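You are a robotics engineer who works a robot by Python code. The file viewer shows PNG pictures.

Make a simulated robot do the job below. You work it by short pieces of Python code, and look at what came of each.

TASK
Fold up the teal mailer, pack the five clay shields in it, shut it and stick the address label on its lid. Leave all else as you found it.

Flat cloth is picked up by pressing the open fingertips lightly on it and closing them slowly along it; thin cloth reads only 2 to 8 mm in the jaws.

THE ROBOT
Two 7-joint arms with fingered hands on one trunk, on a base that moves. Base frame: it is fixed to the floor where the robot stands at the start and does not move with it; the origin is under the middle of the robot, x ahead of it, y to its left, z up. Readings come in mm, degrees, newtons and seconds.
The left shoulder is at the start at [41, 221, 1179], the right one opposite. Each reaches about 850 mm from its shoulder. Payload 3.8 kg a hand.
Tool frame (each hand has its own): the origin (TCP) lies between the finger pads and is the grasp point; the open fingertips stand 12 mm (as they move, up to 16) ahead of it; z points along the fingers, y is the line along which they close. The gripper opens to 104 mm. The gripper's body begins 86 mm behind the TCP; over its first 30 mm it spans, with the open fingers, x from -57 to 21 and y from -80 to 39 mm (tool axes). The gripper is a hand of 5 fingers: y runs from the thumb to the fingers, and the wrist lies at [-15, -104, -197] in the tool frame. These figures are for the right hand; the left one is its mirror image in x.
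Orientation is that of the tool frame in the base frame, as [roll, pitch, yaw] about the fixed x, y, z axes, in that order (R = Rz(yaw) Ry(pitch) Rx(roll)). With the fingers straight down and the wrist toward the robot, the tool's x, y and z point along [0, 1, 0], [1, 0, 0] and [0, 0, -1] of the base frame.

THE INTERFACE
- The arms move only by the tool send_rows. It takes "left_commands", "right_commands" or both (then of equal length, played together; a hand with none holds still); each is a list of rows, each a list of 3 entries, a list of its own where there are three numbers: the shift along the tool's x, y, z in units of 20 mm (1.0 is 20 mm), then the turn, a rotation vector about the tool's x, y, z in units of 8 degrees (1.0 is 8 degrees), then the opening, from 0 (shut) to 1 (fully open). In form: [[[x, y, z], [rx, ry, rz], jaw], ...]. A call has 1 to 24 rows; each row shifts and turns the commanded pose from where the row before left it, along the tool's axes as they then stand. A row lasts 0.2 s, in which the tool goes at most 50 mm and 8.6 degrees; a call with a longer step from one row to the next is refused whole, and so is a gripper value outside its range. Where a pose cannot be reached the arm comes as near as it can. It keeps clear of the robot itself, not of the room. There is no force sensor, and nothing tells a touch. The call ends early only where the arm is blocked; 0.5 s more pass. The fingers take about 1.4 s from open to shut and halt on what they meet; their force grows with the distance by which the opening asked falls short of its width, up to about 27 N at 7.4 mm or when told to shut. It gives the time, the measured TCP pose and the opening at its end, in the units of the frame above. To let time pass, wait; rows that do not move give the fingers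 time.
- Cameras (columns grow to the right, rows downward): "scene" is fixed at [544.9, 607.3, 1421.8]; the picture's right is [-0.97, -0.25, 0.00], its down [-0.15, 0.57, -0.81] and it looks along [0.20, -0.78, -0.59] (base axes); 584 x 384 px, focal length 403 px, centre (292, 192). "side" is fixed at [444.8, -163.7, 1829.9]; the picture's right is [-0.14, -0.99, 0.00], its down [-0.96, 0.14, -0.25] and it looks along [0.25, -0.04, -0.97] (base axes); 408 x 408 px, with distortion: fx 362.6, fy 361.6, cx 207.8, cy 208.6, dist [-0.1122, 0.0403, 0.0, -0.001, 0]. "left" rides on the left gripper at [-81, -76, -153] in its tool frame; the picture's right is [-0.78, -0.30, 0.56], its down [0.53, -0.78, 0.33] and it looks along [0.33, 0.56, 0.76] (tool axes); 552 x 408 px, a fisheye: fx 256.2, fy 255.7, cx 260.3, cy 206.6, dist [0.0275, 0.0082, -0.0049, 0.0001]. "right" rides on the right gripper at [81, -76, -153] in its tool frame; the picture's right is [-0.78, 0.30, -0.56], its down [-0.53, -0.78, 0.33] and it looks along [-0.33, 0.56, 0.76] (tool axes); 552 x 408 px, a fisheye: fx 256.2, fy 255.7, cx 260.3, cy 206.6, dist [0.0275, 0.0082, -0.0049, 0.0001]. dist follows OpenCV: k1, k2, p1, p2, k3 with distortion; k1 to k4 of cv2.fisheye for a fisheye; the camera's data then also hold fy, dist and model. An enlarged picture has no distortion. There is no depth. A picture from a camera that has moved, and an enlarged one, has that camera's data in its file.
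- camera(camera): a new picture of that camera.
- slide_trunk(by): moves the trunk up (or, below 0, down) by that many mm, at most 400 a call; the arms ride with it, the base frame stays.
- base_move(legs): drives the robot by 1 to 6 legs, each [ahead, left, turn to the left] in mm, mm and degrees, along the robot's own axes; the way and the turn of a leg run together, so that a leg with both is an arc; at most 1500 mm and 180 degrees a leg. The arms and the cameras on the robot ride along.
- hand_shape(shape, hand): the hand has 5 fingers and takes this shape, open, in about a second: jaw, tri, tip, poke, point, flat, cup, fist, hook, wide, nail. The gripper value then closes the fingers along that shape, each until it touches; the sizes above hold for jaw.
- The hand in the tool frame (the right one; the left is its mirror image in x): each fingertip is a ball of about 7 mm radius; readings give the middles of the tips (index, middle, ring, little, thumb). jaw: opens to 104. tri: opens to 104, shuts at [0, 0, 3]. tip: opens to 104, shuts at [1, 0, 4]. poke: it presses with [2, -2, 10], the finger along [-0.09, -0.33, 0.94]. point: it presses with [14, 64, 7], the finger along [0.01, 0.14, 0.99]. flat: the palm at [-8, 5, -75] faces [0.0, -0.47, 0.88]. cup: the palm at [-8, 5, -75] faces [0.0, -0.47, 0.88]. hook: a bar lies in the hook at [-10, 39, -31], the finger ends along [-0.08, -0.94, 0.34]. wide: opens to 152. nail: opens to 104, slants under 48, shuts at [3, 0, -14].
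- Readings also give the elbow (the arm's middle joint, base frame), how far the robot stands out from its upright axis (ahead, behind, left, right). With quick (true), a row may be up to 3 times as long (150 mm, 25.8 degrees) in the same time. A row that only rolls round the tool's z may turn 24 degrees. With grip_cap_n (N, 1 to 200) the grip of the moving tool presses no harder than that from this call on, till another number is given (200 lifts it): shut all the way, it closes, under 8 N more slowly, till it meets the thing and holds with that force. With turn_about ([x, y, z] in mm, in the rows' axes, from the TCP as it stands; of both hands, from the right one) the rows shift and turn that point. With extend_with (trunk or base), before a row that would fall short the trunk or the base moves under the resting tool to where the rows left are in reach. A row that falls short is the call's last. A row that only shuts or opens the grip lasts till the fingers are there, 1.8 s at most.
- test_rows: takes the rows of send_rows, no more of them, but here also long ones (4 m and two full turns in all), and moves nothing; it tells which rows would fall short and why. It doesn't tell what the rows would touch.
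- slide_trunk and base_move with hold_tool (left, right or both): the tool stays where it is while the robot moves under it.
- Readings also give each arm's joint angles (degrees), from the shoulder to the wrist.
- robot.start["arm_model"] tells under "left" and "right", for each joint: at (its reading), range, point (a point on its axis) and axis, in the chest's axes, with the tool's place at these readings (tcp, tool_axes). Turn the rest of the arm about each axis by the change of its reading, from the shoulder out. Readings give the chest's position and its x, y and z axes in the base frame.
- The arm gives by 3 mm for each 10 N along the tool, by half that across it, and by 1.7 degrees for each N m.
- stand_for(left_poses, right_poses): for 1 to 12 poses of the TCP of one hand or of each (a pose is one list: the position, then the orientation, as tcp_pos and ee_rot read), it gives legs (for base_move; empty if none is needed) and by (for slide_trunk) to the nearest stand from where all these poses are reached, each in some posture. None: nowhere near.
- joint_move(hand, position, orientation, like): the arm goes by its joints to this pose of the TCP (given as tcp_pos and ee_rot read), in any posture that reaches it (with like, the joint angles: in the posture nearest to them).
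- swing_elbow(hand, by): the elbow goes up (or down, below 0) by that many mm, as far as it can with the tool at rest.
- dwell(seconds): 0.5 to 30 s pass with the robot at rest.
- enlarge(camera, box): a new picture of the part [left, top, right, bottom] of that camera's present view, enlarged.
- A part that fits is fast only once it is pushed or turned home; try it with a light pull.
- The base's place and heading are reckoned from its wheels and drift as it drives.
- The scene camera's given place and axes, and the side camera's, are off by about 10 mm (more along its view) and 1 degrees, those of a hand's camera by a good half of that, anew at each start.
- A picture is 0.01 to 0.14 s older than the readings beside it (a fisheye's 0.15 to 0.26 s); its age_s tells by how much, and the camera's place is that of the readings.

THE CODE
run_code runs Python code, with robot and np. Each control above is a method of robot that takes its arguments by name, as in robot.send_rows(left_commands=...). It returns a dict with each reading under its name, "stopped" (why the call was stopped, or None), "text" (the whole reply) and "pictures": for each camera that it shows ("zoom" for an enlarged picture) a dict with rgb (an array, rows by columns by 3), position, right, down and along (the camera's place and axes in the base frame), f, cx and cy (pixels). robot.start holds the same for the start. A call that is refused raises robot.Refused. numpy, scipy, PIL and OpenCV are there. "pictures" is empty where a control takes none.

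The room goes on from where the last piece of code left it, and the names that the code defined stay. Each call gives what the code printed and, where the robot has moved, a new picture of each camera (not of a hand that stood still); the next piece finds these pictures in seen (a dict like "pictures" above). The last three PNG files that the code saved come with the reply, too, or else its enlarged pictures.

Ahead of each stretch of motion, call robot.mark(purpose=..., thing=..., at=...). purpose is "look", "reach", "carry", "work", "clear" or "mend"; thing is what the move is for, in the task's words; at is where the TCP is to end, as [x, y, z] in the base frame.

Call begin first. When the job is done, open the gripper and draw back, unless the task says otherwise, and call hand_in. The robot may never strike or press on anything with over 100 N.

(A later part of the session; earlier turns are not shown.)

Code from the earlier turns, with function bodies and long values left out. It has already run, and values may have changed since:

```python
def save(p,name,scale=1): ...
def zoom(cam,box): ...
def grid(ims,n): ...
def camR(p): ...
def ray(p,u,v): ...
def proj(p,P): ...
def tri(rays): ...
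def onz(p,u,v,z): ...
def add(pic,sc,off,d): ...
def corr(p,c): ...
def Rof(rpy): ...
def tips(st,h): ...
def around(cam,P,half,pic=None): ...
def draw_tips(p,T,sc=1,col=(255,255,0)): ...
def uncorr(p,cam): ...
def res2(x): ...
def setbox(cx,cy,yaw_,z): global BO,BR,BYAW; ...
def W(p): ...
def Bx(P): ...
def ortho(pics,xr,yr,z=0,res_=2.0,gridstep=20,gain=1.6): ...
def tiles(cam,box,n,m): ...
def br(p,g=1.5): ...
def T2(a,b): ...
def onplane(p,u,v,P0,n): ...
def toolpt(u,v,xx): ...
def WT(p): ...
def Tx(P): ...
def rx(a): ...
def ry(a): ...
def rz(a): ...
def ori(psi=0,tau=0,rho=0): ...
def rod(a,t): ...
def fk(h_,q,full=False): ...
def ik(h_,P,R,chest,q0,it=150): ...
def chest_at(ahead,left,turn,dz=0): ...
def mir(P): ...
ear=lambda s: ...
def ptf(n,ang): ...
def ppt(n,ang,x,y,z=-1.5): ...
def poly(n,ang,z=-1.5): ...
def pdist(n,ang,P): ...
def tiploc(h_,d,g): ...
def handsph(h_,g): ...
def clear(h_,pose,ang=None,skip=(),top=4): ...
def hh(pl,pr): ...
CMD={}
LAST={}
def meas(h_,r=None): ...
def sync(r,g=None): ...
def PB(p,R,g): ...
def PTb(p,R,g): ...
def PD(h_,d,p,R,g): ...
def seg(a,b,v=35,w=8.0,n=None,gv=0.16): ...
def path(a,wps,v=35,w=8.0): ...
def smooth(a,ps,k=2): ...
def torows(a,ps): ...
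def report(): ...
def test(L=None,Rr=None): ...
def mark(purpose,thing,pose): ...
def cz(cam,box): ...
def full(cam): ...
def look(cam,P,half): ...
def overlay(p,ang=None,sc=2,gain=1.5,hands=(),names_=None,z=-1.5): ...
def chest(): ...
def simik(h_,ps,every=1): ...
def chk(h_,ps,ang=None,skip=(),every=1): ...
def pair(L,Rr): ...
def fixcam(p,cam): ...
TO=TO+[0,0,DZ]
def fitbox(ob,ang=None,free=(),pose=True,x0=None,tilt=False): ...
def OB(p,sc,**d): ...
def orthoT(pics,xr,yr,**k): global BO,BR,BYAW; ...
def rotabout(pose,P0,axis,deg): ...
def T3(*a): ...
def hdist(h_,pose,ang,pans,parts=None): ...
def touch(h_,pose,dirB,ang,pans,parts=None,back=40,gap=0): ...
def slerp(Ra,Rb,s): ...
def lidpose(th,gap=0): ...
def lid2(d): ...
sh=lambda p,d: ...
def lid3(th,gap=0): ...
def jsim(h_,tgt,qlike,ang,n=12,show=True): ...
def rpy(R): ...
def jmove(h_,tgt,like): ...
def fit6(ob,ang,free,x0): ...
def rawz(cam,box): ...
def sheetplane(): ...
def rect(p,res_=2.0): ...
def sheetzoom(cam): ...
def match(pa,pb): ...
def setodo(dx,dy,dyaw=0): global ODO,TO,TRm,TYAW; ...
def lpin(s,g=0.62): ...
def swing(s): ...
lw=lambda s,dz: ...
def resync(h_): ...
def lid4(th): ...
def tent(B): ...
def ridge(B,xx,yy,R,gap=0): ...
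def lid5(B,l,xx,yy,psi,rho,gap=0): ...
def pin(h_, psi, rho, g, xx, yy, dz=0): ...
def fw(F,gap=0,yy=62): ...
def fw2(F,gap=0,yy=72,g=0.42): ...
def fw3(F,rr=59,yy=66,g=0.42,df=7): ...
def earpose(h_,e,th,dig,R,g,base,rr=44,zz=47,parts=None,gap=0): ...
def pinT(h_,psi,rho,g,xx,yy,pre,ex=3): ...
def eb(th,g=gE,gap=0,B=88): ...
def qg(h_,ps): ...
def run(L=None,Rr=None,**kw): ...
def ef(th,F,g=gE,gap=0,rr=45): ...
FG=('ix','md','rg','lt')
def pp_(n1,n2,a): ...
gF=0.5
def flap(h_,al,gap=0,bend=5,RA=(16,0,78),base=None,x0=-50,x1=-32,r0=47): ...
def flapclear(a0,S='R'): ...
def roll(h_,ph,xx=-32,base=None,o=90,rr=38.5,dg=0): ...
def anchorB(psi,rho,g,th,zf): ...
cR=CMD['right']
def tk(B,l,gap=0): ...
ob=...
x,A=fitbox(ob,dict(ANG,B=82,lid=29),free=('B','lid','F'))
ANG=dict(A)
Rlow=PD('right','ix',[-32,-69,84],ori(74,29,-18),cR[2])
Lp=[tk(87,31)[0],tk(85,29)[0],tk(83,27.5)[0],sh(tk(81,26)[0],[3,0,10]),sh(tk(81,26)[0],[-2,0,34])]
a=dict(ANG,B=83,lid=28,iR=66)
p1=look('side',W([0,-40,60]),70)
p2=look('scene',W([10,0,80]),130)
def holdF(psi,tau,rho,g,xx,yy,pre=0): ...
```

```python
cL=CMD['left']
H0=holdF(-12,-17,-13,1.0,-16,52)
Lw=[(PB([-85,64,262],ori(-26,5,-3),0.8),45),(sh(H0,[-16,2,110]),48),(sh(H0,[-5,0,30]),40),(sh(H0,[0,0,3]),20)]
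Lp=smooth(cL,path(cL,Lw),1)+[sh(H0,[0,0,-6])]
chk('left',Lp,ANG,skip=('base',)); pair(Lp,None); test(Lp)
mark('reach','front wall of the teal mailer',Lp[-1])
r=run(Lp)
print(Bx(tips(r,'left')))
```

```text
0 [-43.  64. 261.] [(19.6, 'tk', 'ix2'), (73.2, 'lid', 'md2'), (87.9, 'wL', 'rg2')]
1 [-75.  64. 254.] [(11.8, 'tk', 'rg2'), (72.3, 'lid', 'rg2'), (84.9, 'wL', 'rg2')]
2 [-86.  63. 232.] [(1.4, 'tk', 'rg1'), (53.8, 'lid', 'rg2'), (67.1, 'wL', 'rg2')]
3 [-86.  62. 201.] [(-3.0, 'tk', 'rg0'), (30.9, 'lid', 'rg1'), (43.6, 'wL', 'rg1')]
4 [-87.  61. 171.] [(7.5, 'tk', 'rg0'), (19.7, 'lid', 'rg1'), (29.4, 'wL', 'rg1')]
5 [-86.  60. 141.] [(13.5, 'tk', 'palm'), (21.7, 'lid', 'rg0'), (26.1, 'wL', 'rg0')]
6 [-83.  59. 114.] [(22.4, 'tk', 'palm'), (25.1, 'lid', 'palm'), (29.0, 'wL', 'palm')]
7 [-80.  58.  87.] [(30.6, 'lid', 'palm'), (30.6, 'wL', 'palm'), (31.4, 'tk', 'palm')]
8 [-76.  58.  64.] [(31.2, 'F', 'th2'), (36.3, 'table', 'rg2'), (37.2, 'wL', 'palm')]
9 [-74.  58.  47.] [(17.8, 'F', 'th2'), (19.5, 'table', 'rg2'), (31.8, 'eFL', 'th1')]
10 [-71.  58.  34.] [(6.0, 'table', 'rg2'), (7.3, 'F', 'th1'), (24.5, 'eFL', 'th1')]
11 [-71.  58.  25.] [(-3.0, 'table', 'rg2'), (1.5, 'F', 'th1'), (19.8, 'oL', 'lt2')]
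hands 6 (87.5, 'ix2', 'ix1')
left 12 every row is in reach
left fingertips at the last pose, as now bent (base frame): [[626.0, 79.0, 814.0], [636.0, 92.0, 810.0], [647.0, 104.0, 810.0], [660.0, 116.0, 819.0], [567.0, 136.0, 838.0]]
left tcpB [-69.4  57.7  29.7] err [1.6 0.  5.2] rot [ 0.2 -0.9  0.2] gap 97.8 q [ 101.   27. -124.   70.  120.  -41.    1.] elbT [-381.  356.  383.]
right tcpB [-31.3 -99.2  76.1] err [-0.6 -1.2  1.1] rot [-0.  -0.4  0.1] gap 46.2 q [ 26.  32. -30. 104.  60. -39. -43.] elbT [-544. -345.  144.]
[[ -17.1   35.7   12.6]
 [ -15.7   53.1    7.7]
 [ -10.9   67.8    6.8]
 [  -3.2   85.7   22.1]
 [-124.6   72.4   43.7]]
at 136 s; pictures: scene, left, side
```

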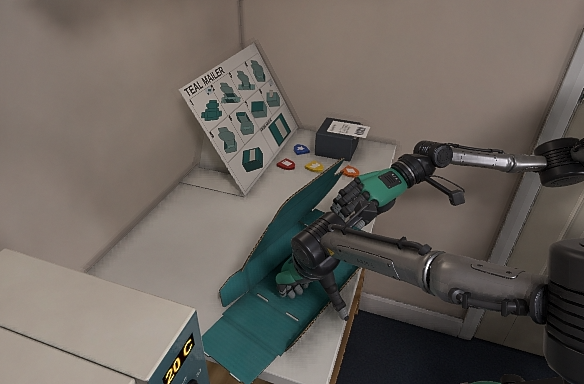

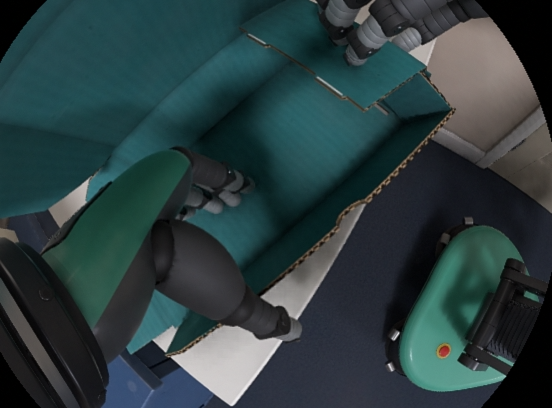

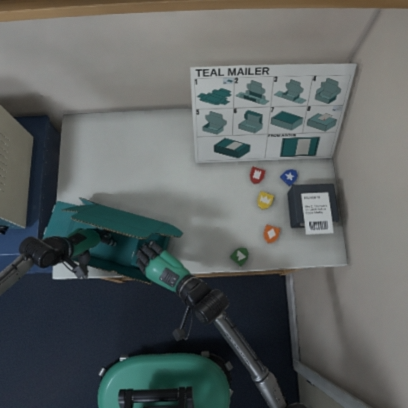

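```python
Lp=[holdF(-12,-17-5*s,-13,1-0.33*s,-16,52,6) for s in (0.25,0.5,0.75,1.0)]
print([round(hdist('left',Lp[-1],dict(ANG,F=f),['F'],('th',)),1) for f in (80,85,90,95)],clear('left',Lp[-1],dict(ANG,F=90),skip=('base','table','F'),top=2))
mark('work','front wall of the teal mailer',Lp[-1])
r=run(Lp,None,grip_cap_n=8)
print(Bx(tips(r,'left')))
a=dict(ANG,F=88)
p1=look('side',W([0,-40,60]),70); p2=look('scene',W([10,0,80]),130); p3=full('right')
save(overlay(p1,a,2,gain=1.8),'a.png'); save(overlay(p2,a,2,gain=1.8),'b.png'); save(overlay(p3,a,2,gain=1.8),'c.png')
```

```text
[np.float64(-9.9), np.float64(-8.4), np.float64(-5.5), np.float64(-0.5)] [(18.6, 'tk', 'wrist'), (19.0, 'oL', 'lt2')]
left tcpB [-50.9  53.   29.6] err [ 2.7 -0.5  6.7] rot [ 0.4 -1.   0.3] gap 77.9 q [  98.   20. -120.   57.  124.  -50.   -4.] elbT [-369.  317.  365.]
right tcpB [-31.8 -99.1  74.9] err [-1.1 -1.  -0.1] rot [-0.1 -0.3  0.3] gap 45.3 q [ 26.  32. -30. 104.  60. -39. -43.] elbT [-544. -345.  144.]
[[-11.2  34.    9.7]
 [-10.3  50.8   7.4]
 [ -6.3  67.4   8.5]
 [  5.9  82.   16.6]
 [-87.   63.   39.9]]
at 138 s; pictures: scene, left, side, a.png, b.png, c.png
```

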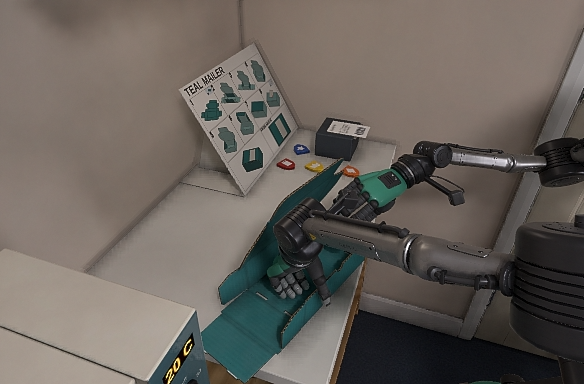

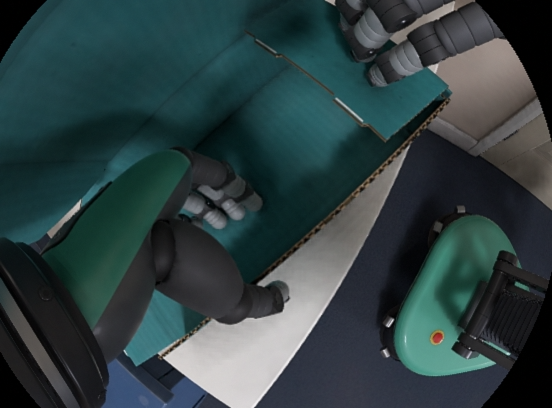

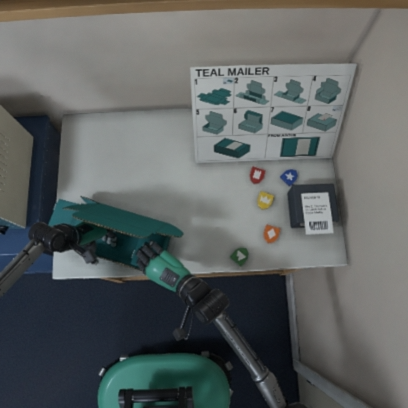

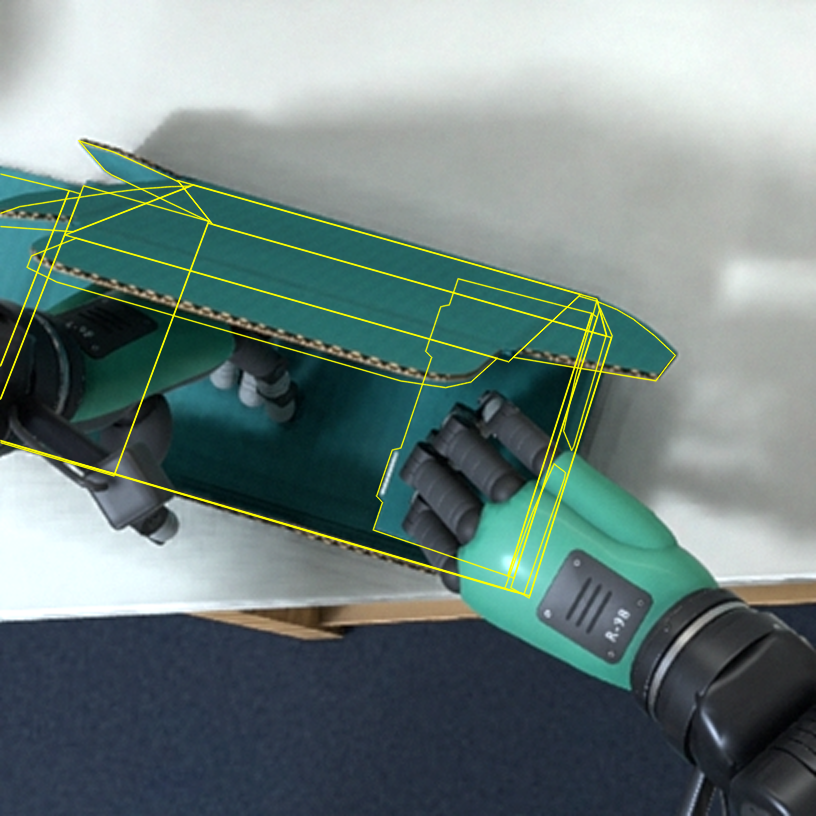

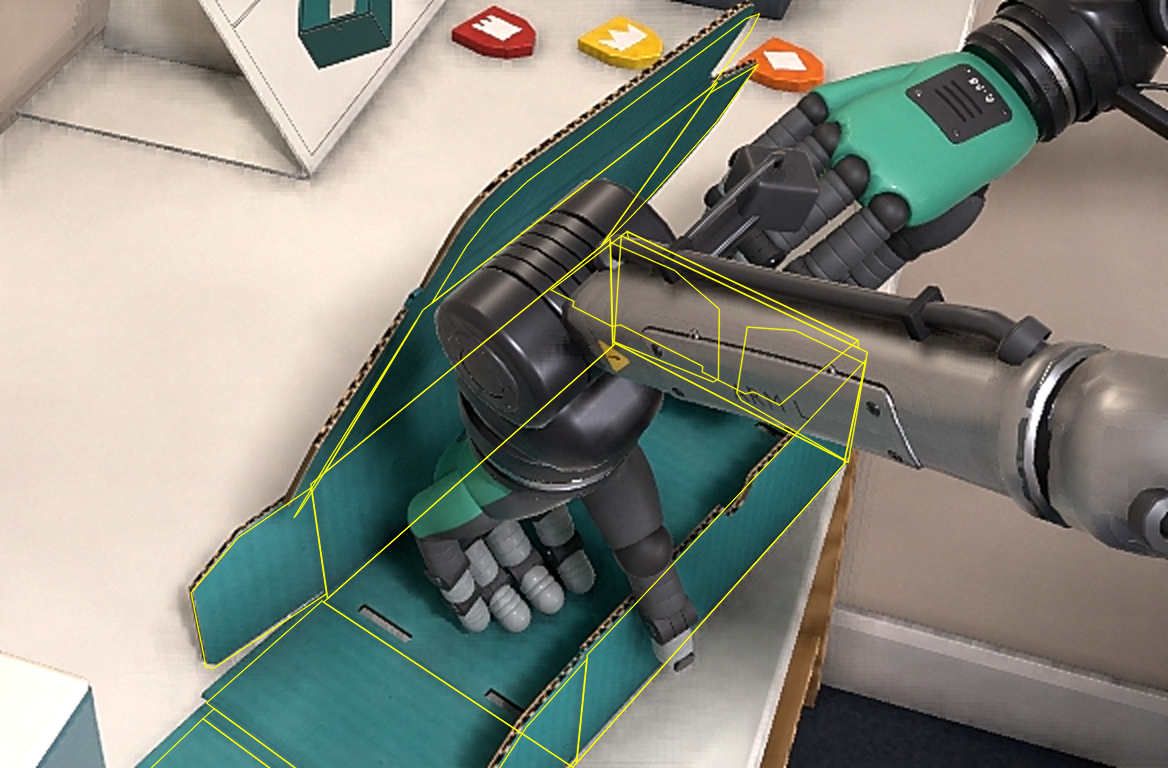

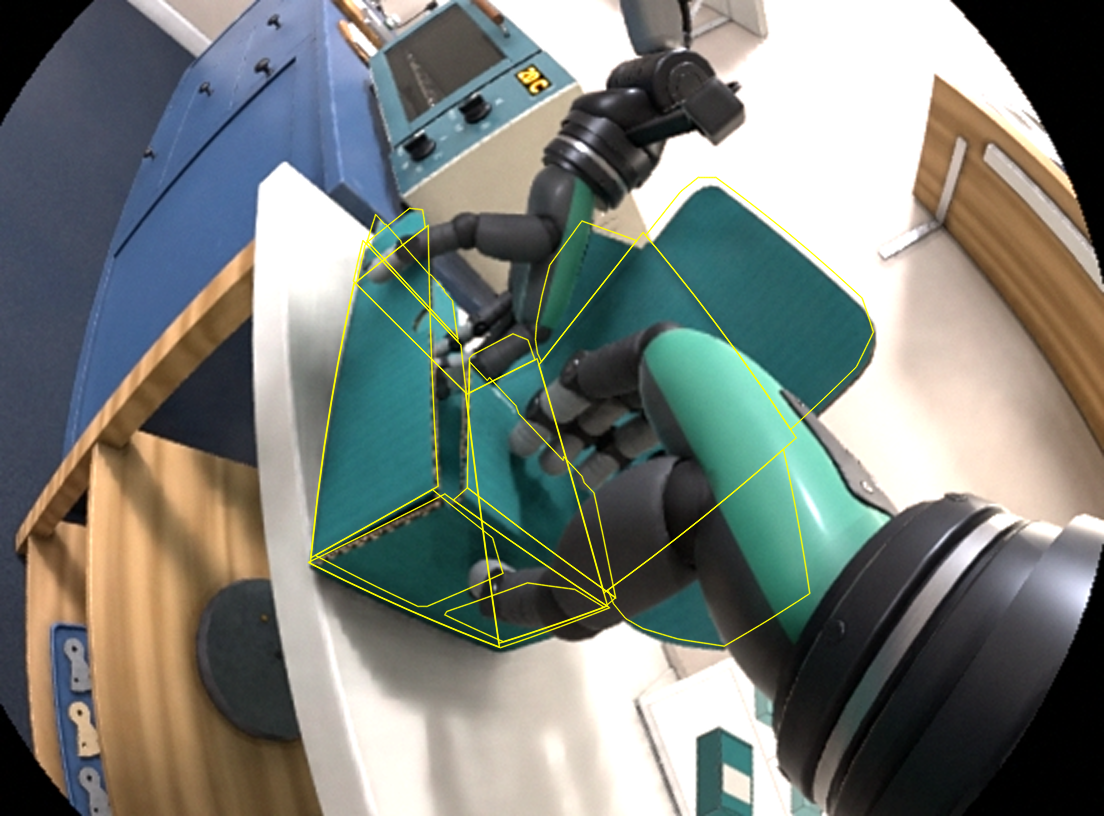

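```python
ANG.update(F=87,B=85,lid=30,eFR=90,eBR=90,oR=90); aT=dict(ANG)
def roll(h_,ph,xx=-32,base=None,o=90,rr=38,dg=0,rho=15,psi=(76,88)):
    s=1 if h_=='left' else -1; S='L' if s>0 else 'R'
    tau=np.interp(ph,[10,50,85,110,135,160,180],[48,42,28,19,8,0,-2])
    a=dict(base or aT); a.update({'o'+S:o,'s'+S:ph/2,'i'+S:ph/2}); n=ptf('i'+S,a)[0][:,2]; ps_=np.interp(ph,[85,160],psi); R=ori(-s*ps_,tau,s*rho)
    P=ppt('i'+S,a,xx,s*(183.3+rr),-10); sep=(117.5-abs(P[1]))/abs(R[1,1]); g=min(gF,max(0,(sep-15)/102.8+dg))
    return PD(h_,'ix',P,R,g),a
RL=[roll('right',ph) for ph in (95,107,119,131,143,155,166,175,180)]
for p,a in RL: print(a['sR']*2,round(p[2],2),[np.round(Bx(p[0]+p[1]@tiploc('right',k,p[2]))) for k in ('ix','th')],clear('right',p,a,skip=('sR','eFR','eBR'),top=4),hh(CMD['left'],p)[0])
```

```text
95.0 0.41 [array([-32., -65.,  76.]), array([ -32., -119.,   56.])] [(0.0, 'iR', 'ix2'), (2.0, 'oR', 'th2'), (20.9, 'wR', 'lt0'), (21.7, 'lid', 'lt0')] 89.5
107.0 0.4 [array([-32., -65.,  68.]), array([ -31., -119.,   51.])] [(-0.0, 'iR', 'ix2'), (1.8, 'oR', 'th2'), (21.5, 'wR', 'lt0'), (21.7, 'lid', 'lt0')] 86.5
119.0 0.38 [array([-32., -66.,  59.]), array([ -31., -119.,   48.])] [(-0.0, 'iR', 'ix2'), (1.5, 'oR', 'th2'), (22.3, 'lid', 'lt0'), (22.3, 'wR', 'palm')] 84.0
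131.0 0.34 [array([-32., -69.,  51.]), array([ -30., -118.,   45.])] [(-0.0, 'iR', 'ix2'), (1.3, 'oR', 'th2'), (21.5, 'F', 'ix1'), (23.2, 'lid', 'palm')] 81.9
143.0 0.29 [array([-32., -73.,  44.]), array([ -29., -118.,   42.])] [(0.0, 'iR', 'ix2'), (1.0, 'oR', 'th2'), (19.1, 'F', 'ix1'), (24.6, 'lid', 'palm')] 80.3
155.0 0.23 [array([-32., -79.,  38.]), array([ -28., -118.,   39.])] [(0.0, 'iR', 'ix2'), (0.8, 'oR', 'th2'), (16.8, 'F', 'ix1'), (26.3, 'lid', 'palm')] 80.4
166.0 0.17 [array([-32., -85.,  33.]), array([ -28., -118.,   36.])] [(-0.0, 'iR', 'ix2'), (0.7, 'oR', 'th2'), (15.1, 'F', 'ix0'), (26.0, 'base', 'ix2')] 82.5
175.0 0.12 [array([-32., -90.,  30.]), array([ -28., -118.,   33.])] [(-0.2, 'iR', 'md2'), (0.7, 'oR', 'th2'), (14.6, 'F', 'ix0'), (23.2, 'base', 'ix2')] 85.3
180.0 0.09 [array([-32., -94.,  29.]), array([ -27., -118.,   32.])] [(-0.6, 'iR', 'md2'), (0.7, 'oR', 'th2'), (14.1, 'F', 'ix0'), (22.0, 'base', 'ix2')] 87.1
at 138 s; pictures: none, as the robot has not moved
```

```python
Rp=[p for p,a in RL[:5]]
mark('work','right side wall of the teal mailer',Rp[-1])
r=run(None,Rp,grip_cap_n=10)
print(Bx(tips(r,'right')))
a=RL[4][1]
p1=look('side',W([0,-90,60]),45); p3=full('right'); p4=full('left')
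save(overlay(p1,a,2,gain=2),'a.png'); save(overlay(p4,None,2,gain=2),'b.png'); save(overlay(p3,None,2,gain=1.8),'c.png')
```

```text
left tcpB [-51.   50.9  24.3] err [ 2.6 -2.6  1.4] rot [ 0.3 -0.3  0.1] gap 55.6 q [  97.   19. -120.   56.  124.  -51.   -4.] elbT [-368.  315.  363.]
right tcpB [-29.2 -97.3  47.6] err [-0.8 -1.8  0.9] rot [ 0.  -0.1  0.1] gap 31.9 q [ 41.  28. -39.  94.  54. -61. -36.] elbT [-482. -318.  168.]
[[ -30.8  -73.9   44.4]
 [ -16.4  -74.3   48.6]
 [  -2.   -79.1   55.8]
 [   9.5  -79.9   72.7]
 [ -29.7 -118.    42.8]]
at 140 s; pictures: scene, right, side, a.png, b.png, c.png
```

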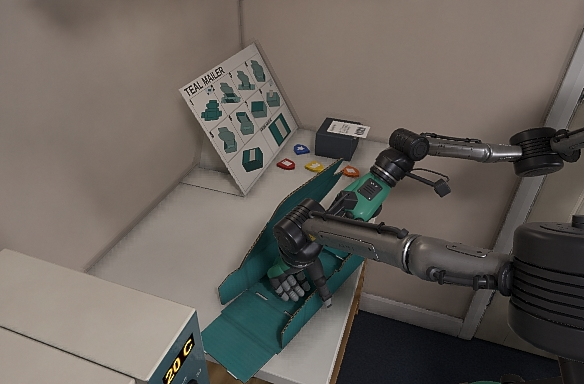

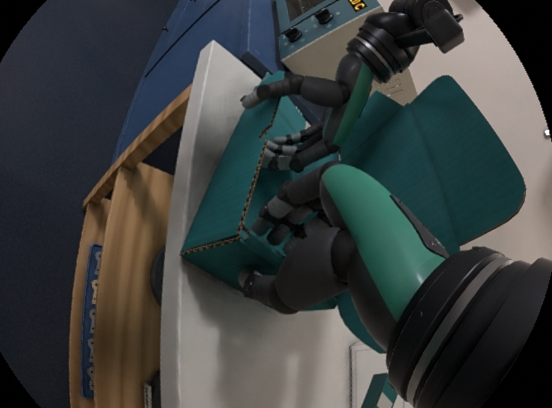

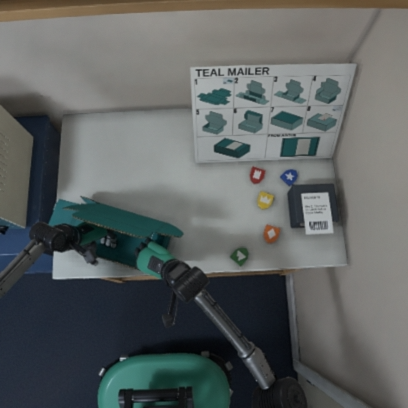

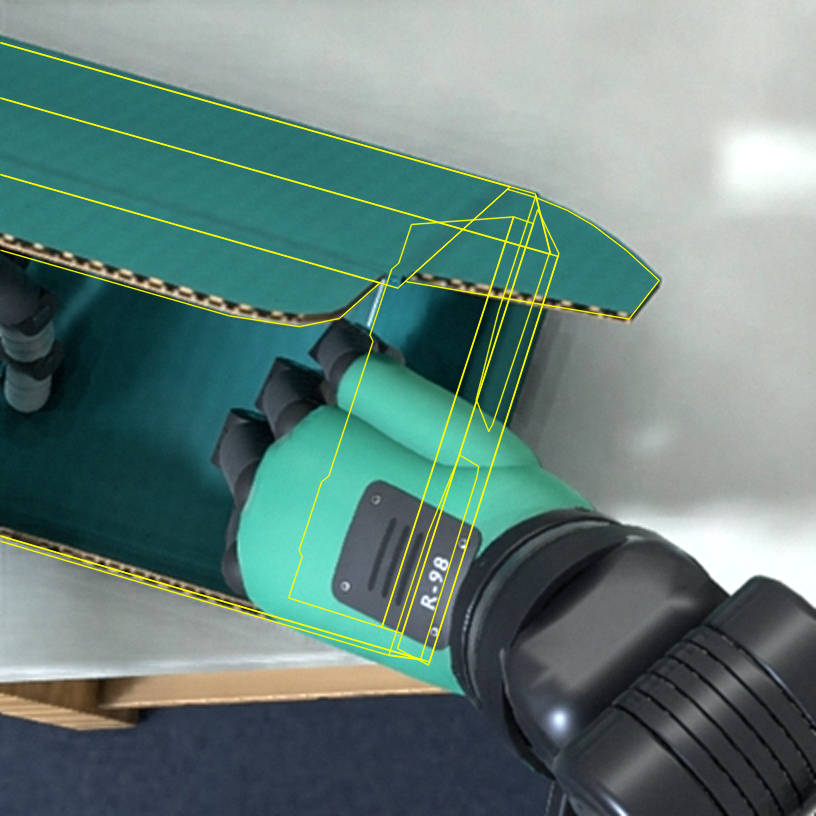

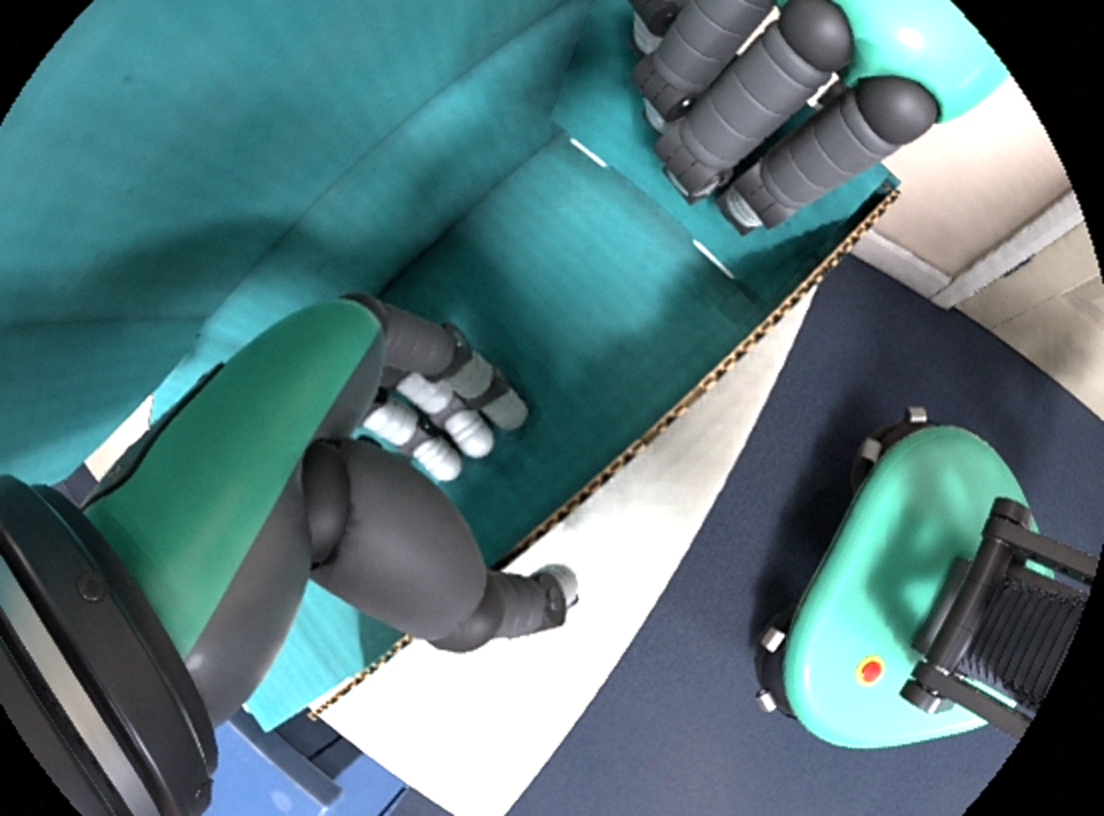

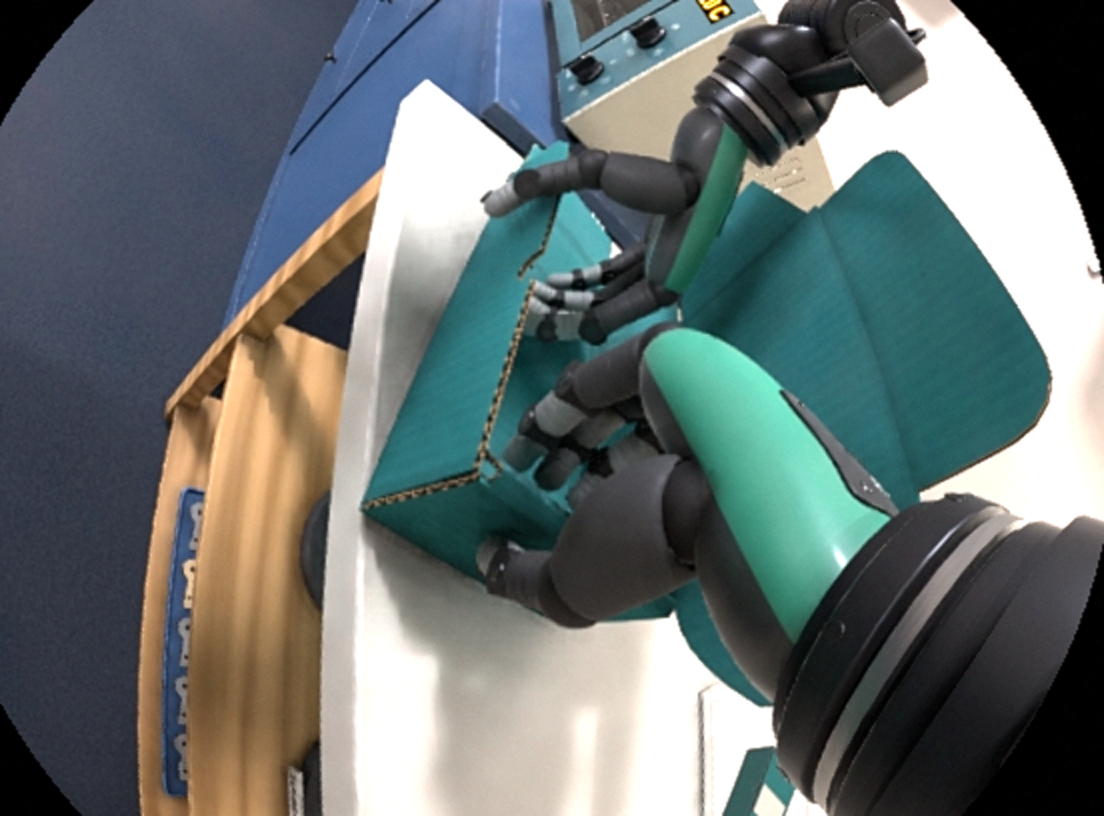

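```python
Rp=[p for p,a in RL[5:]]; e=Rp[-1]; Rp+=[(e[0],e[1],0.0)]
r=run(None,Rp,grip_cap_n=15)
print(Bx(tips(r,'right')))
a=RL[-1][1]
def hz(cam,P,half):
    p=full(cam); u,v=proj(p,P)[0]; H,Wd=p['rgb'].shape[:2]; hy=half*H/Wd
    u=np.clip(u,half,Wd-half); v=np.clip(v,hy,H-hy); return cz(cam,[u-half,v-hy,u+half,v+hy])
p1=look('side',W([0,-90,60]),45); p3=full('right'); p4=hz('left',W([0,-100,15]),100)
save(overlay(p1,a,2,gain=2),'a.png'); save(overlay(p4,None,2,gain=2),'b.png'); save(overlay(p3,None,2,gain=1.8),'c.png')
```

```text
left tcpB [-52.7  52.3  24.2] err [ 0.9 -1.3  1.3] rot [ 0.3 -0.3  0.1] gap 55.6 q [  97.   19. -120.   56.  124.  -51.   -4.] elbT [-368.  315.  363.]
right tcpB [ -28.3 -105.4   38.2] err [-0.6 -0.3  3.5] rot [-0.  -0.3  0.3] gap 15.0 q [ 44.  27. -42.  92.  51. -67. -36.] elbT [-472. -316.  174.]
[[ -32.5  -94.1   33.2]
 [ -15.5  -92.1   37.9]
 [  -1.3  -94.2   45.2]
 [   9.9  -94.2   60.8]
 [ -28.3 -114.5   37.2]]
at 142 s; pictures: scene, right, side, a.png, b.png, c.png
```

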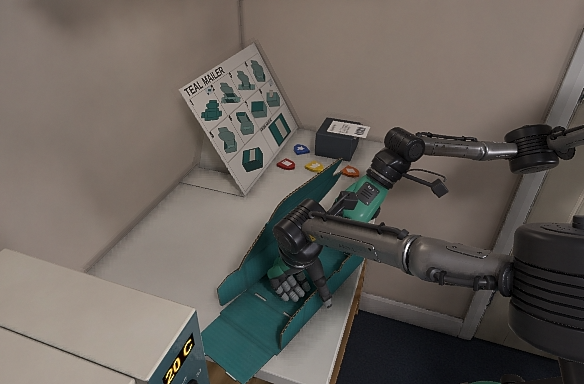

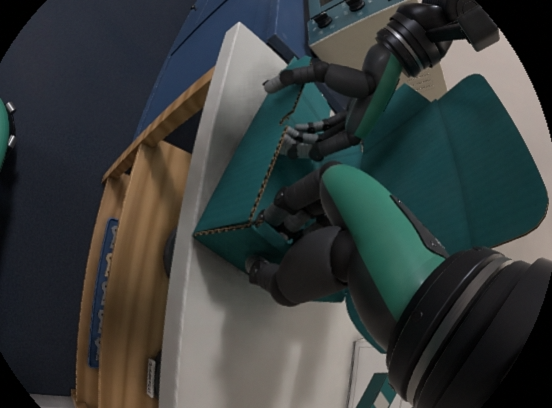

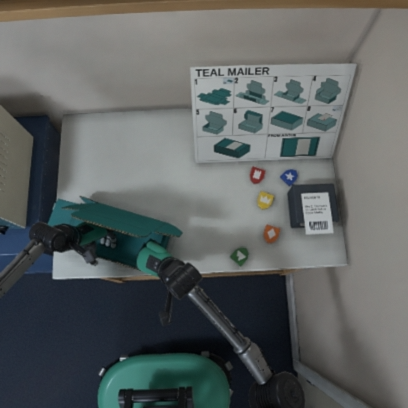

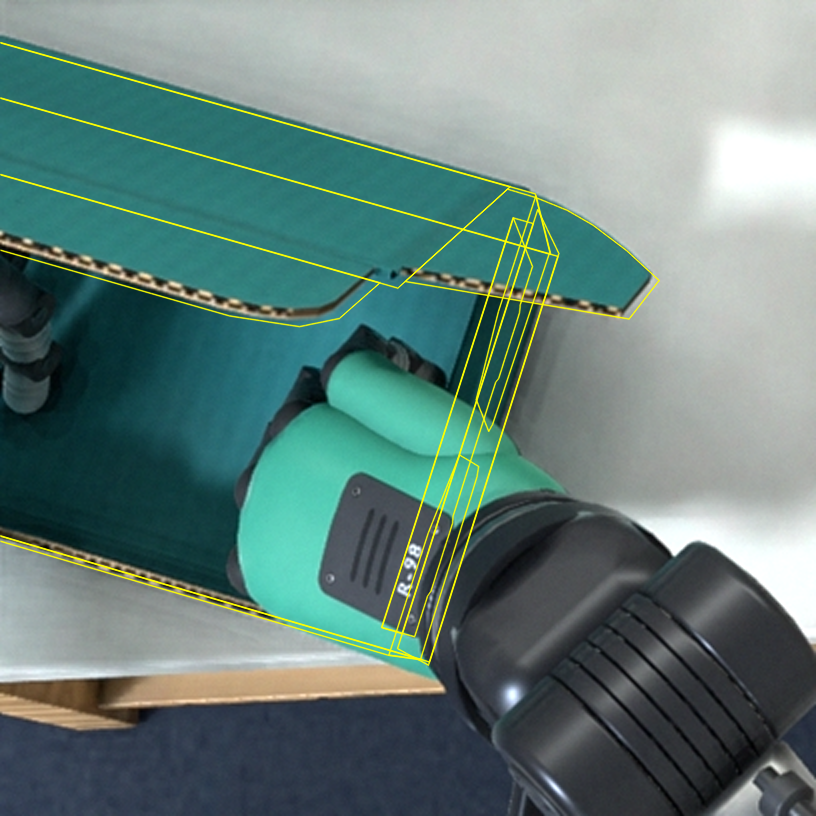

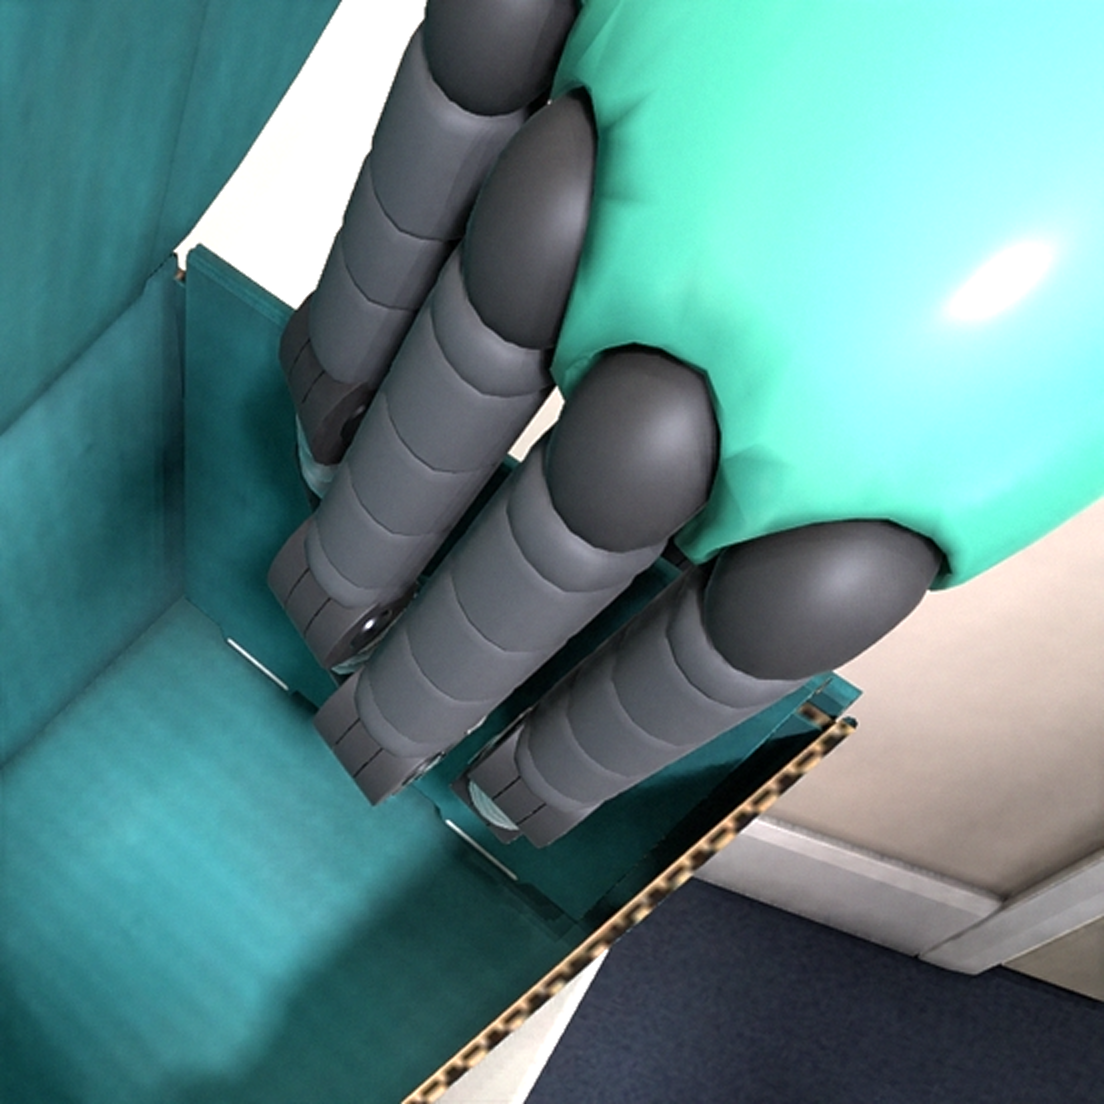

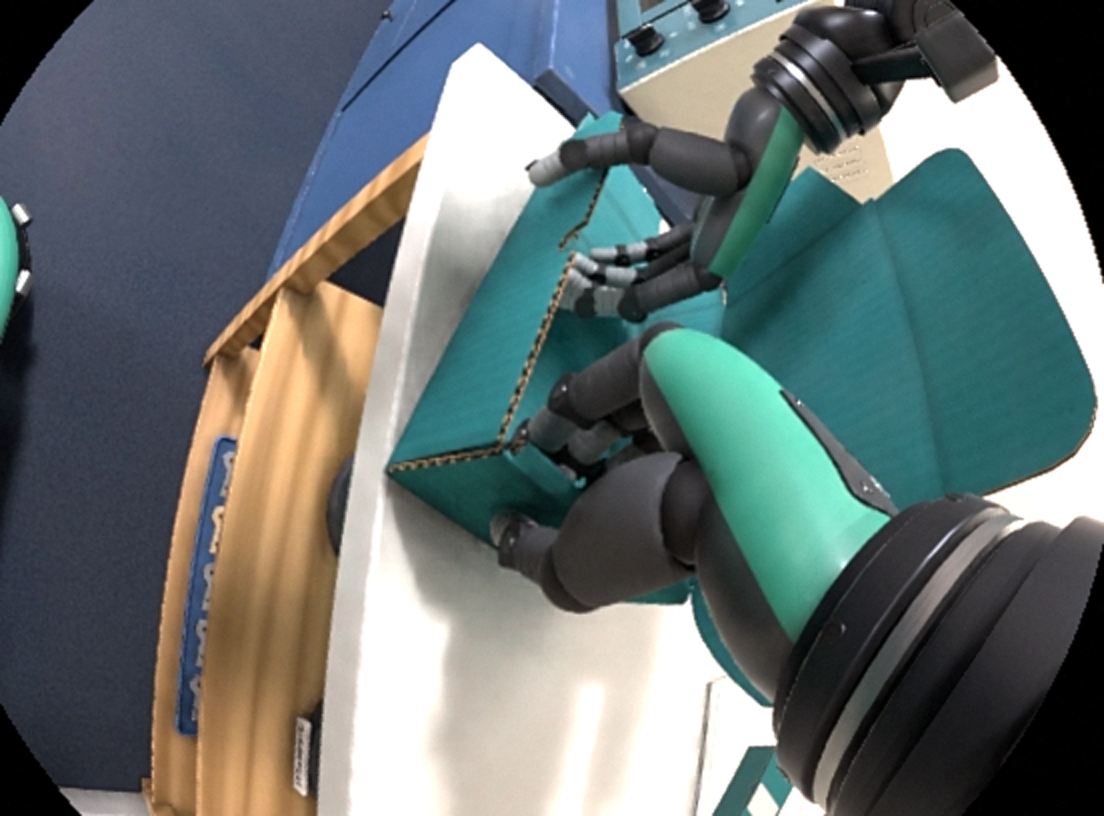

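```python
q1=hz('left',W([38,-101,2]),22); q2=hz('left',W([-38,-101,2]),22); q3=hz('right',W([-64,-105,62]),24)
save(overlay(q1,None,1.6,gain=2.2),'a.png'); save(overlay(q2,None,1.6,gain=2.8),'b.png'); save(overlay(q3,None,1.6,gain=2.2),'c.png')
```

```text
at 142 s; pictures: a.png, b.png, c.png
```

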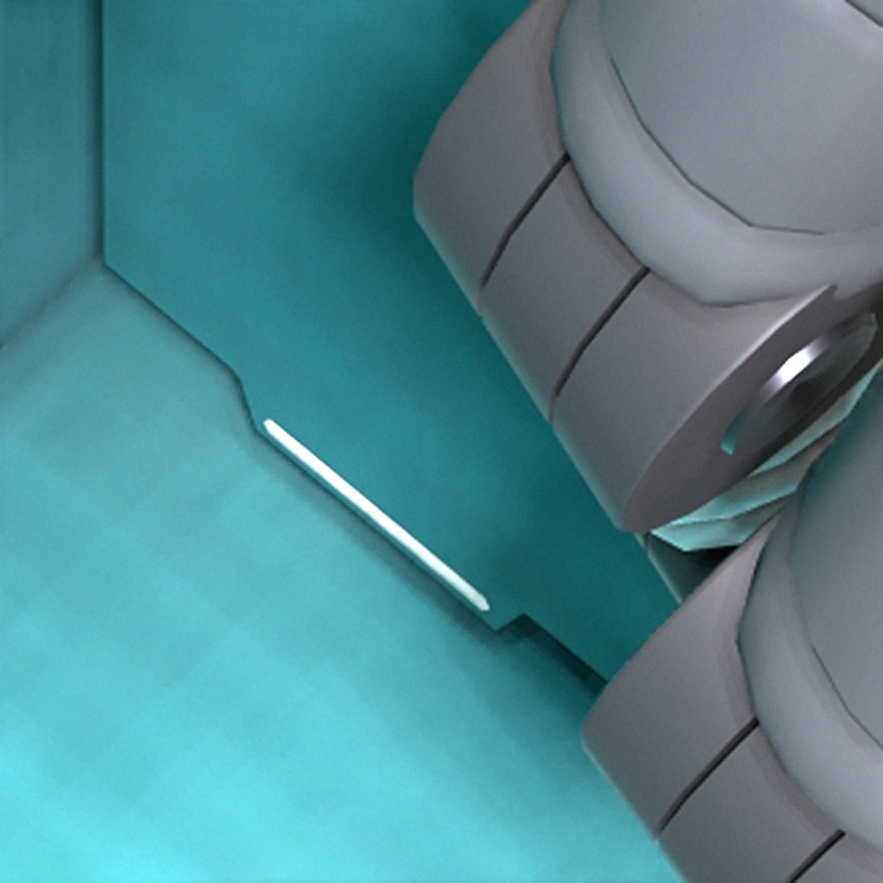

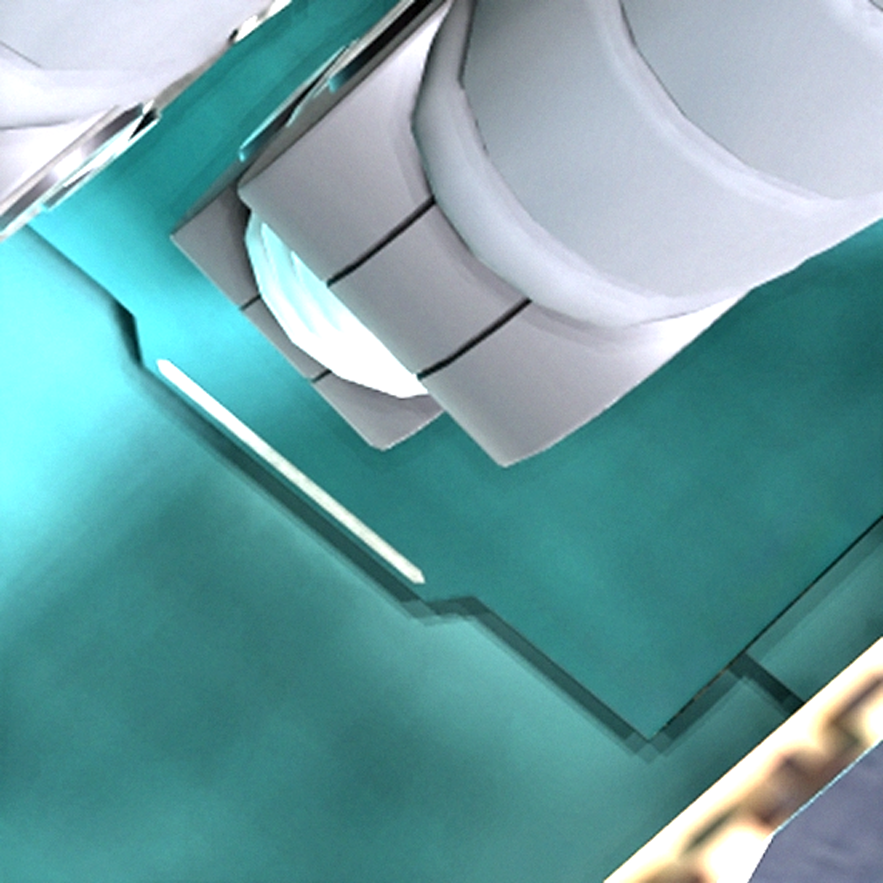

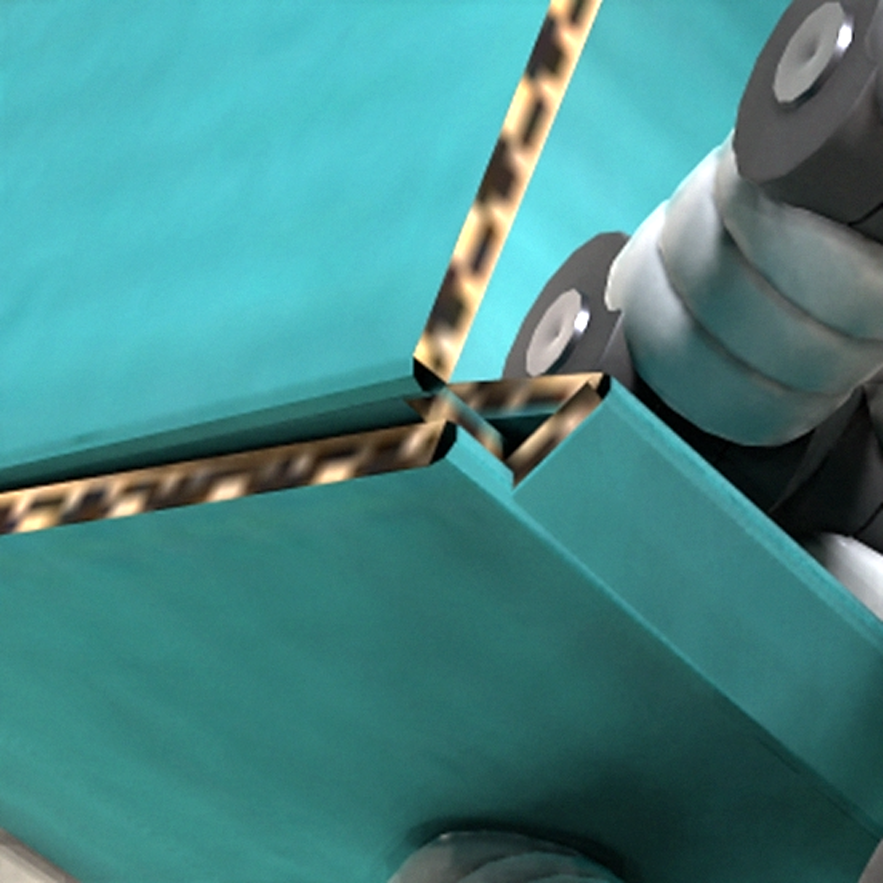

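```python
e=CMD['right']
Rp=[e,sh(e,[0,0,-4]),sh(e,[0,0,-8]),sh(e,[0,0,-11])]
mark('work','tabs of the right side wall',Rp[-1])
r=run(None,Rp,grip_cap_n=200)
print(Bx(tips(r,'right')))
q1=hz('left',W([38,-101,2]),22); q2=hz('left',W([-38,-101,2]),22); q3=hz('right',W([-64,-105,62]),24)
save(overlay(q1,None,1.2,gain=2.2),'a.png'); save(overlay(q2,None,1.2,gain=2.8),'b.png'); save(overlay(q3,None,1.2,gain=2.2),'c.png')
```

```text
left tcpB [-55.   53.   27.3] err [-1.4 -0.5  4.4] rot [ 0.4 -0.3  0.3] gap 69.0 q [  97.   19. -121.   56.  124.  -51.   -4.] elbT [-368.  313.  362.]
right tcpB [ -28.2 -104.5   34.8] err [-0.5  0.6 11.1] rot [ 0.3 -1.   0.3] gap 9.9 q [ 44.  27. -42.  92.  51. -66. -36.] elbT [-472. -314.  175.]
[[ -34.   -95.5   29.6]
 [ -16.2  -95.2   34.4]
 [  -0.5  -94.    41.1]
 [   9.8  -95.4   59.3]
 [ -27.2 -112.5   34.6]]
at 143 s; pictures: scene, right, left, side, a.png, b.png, c.png
```

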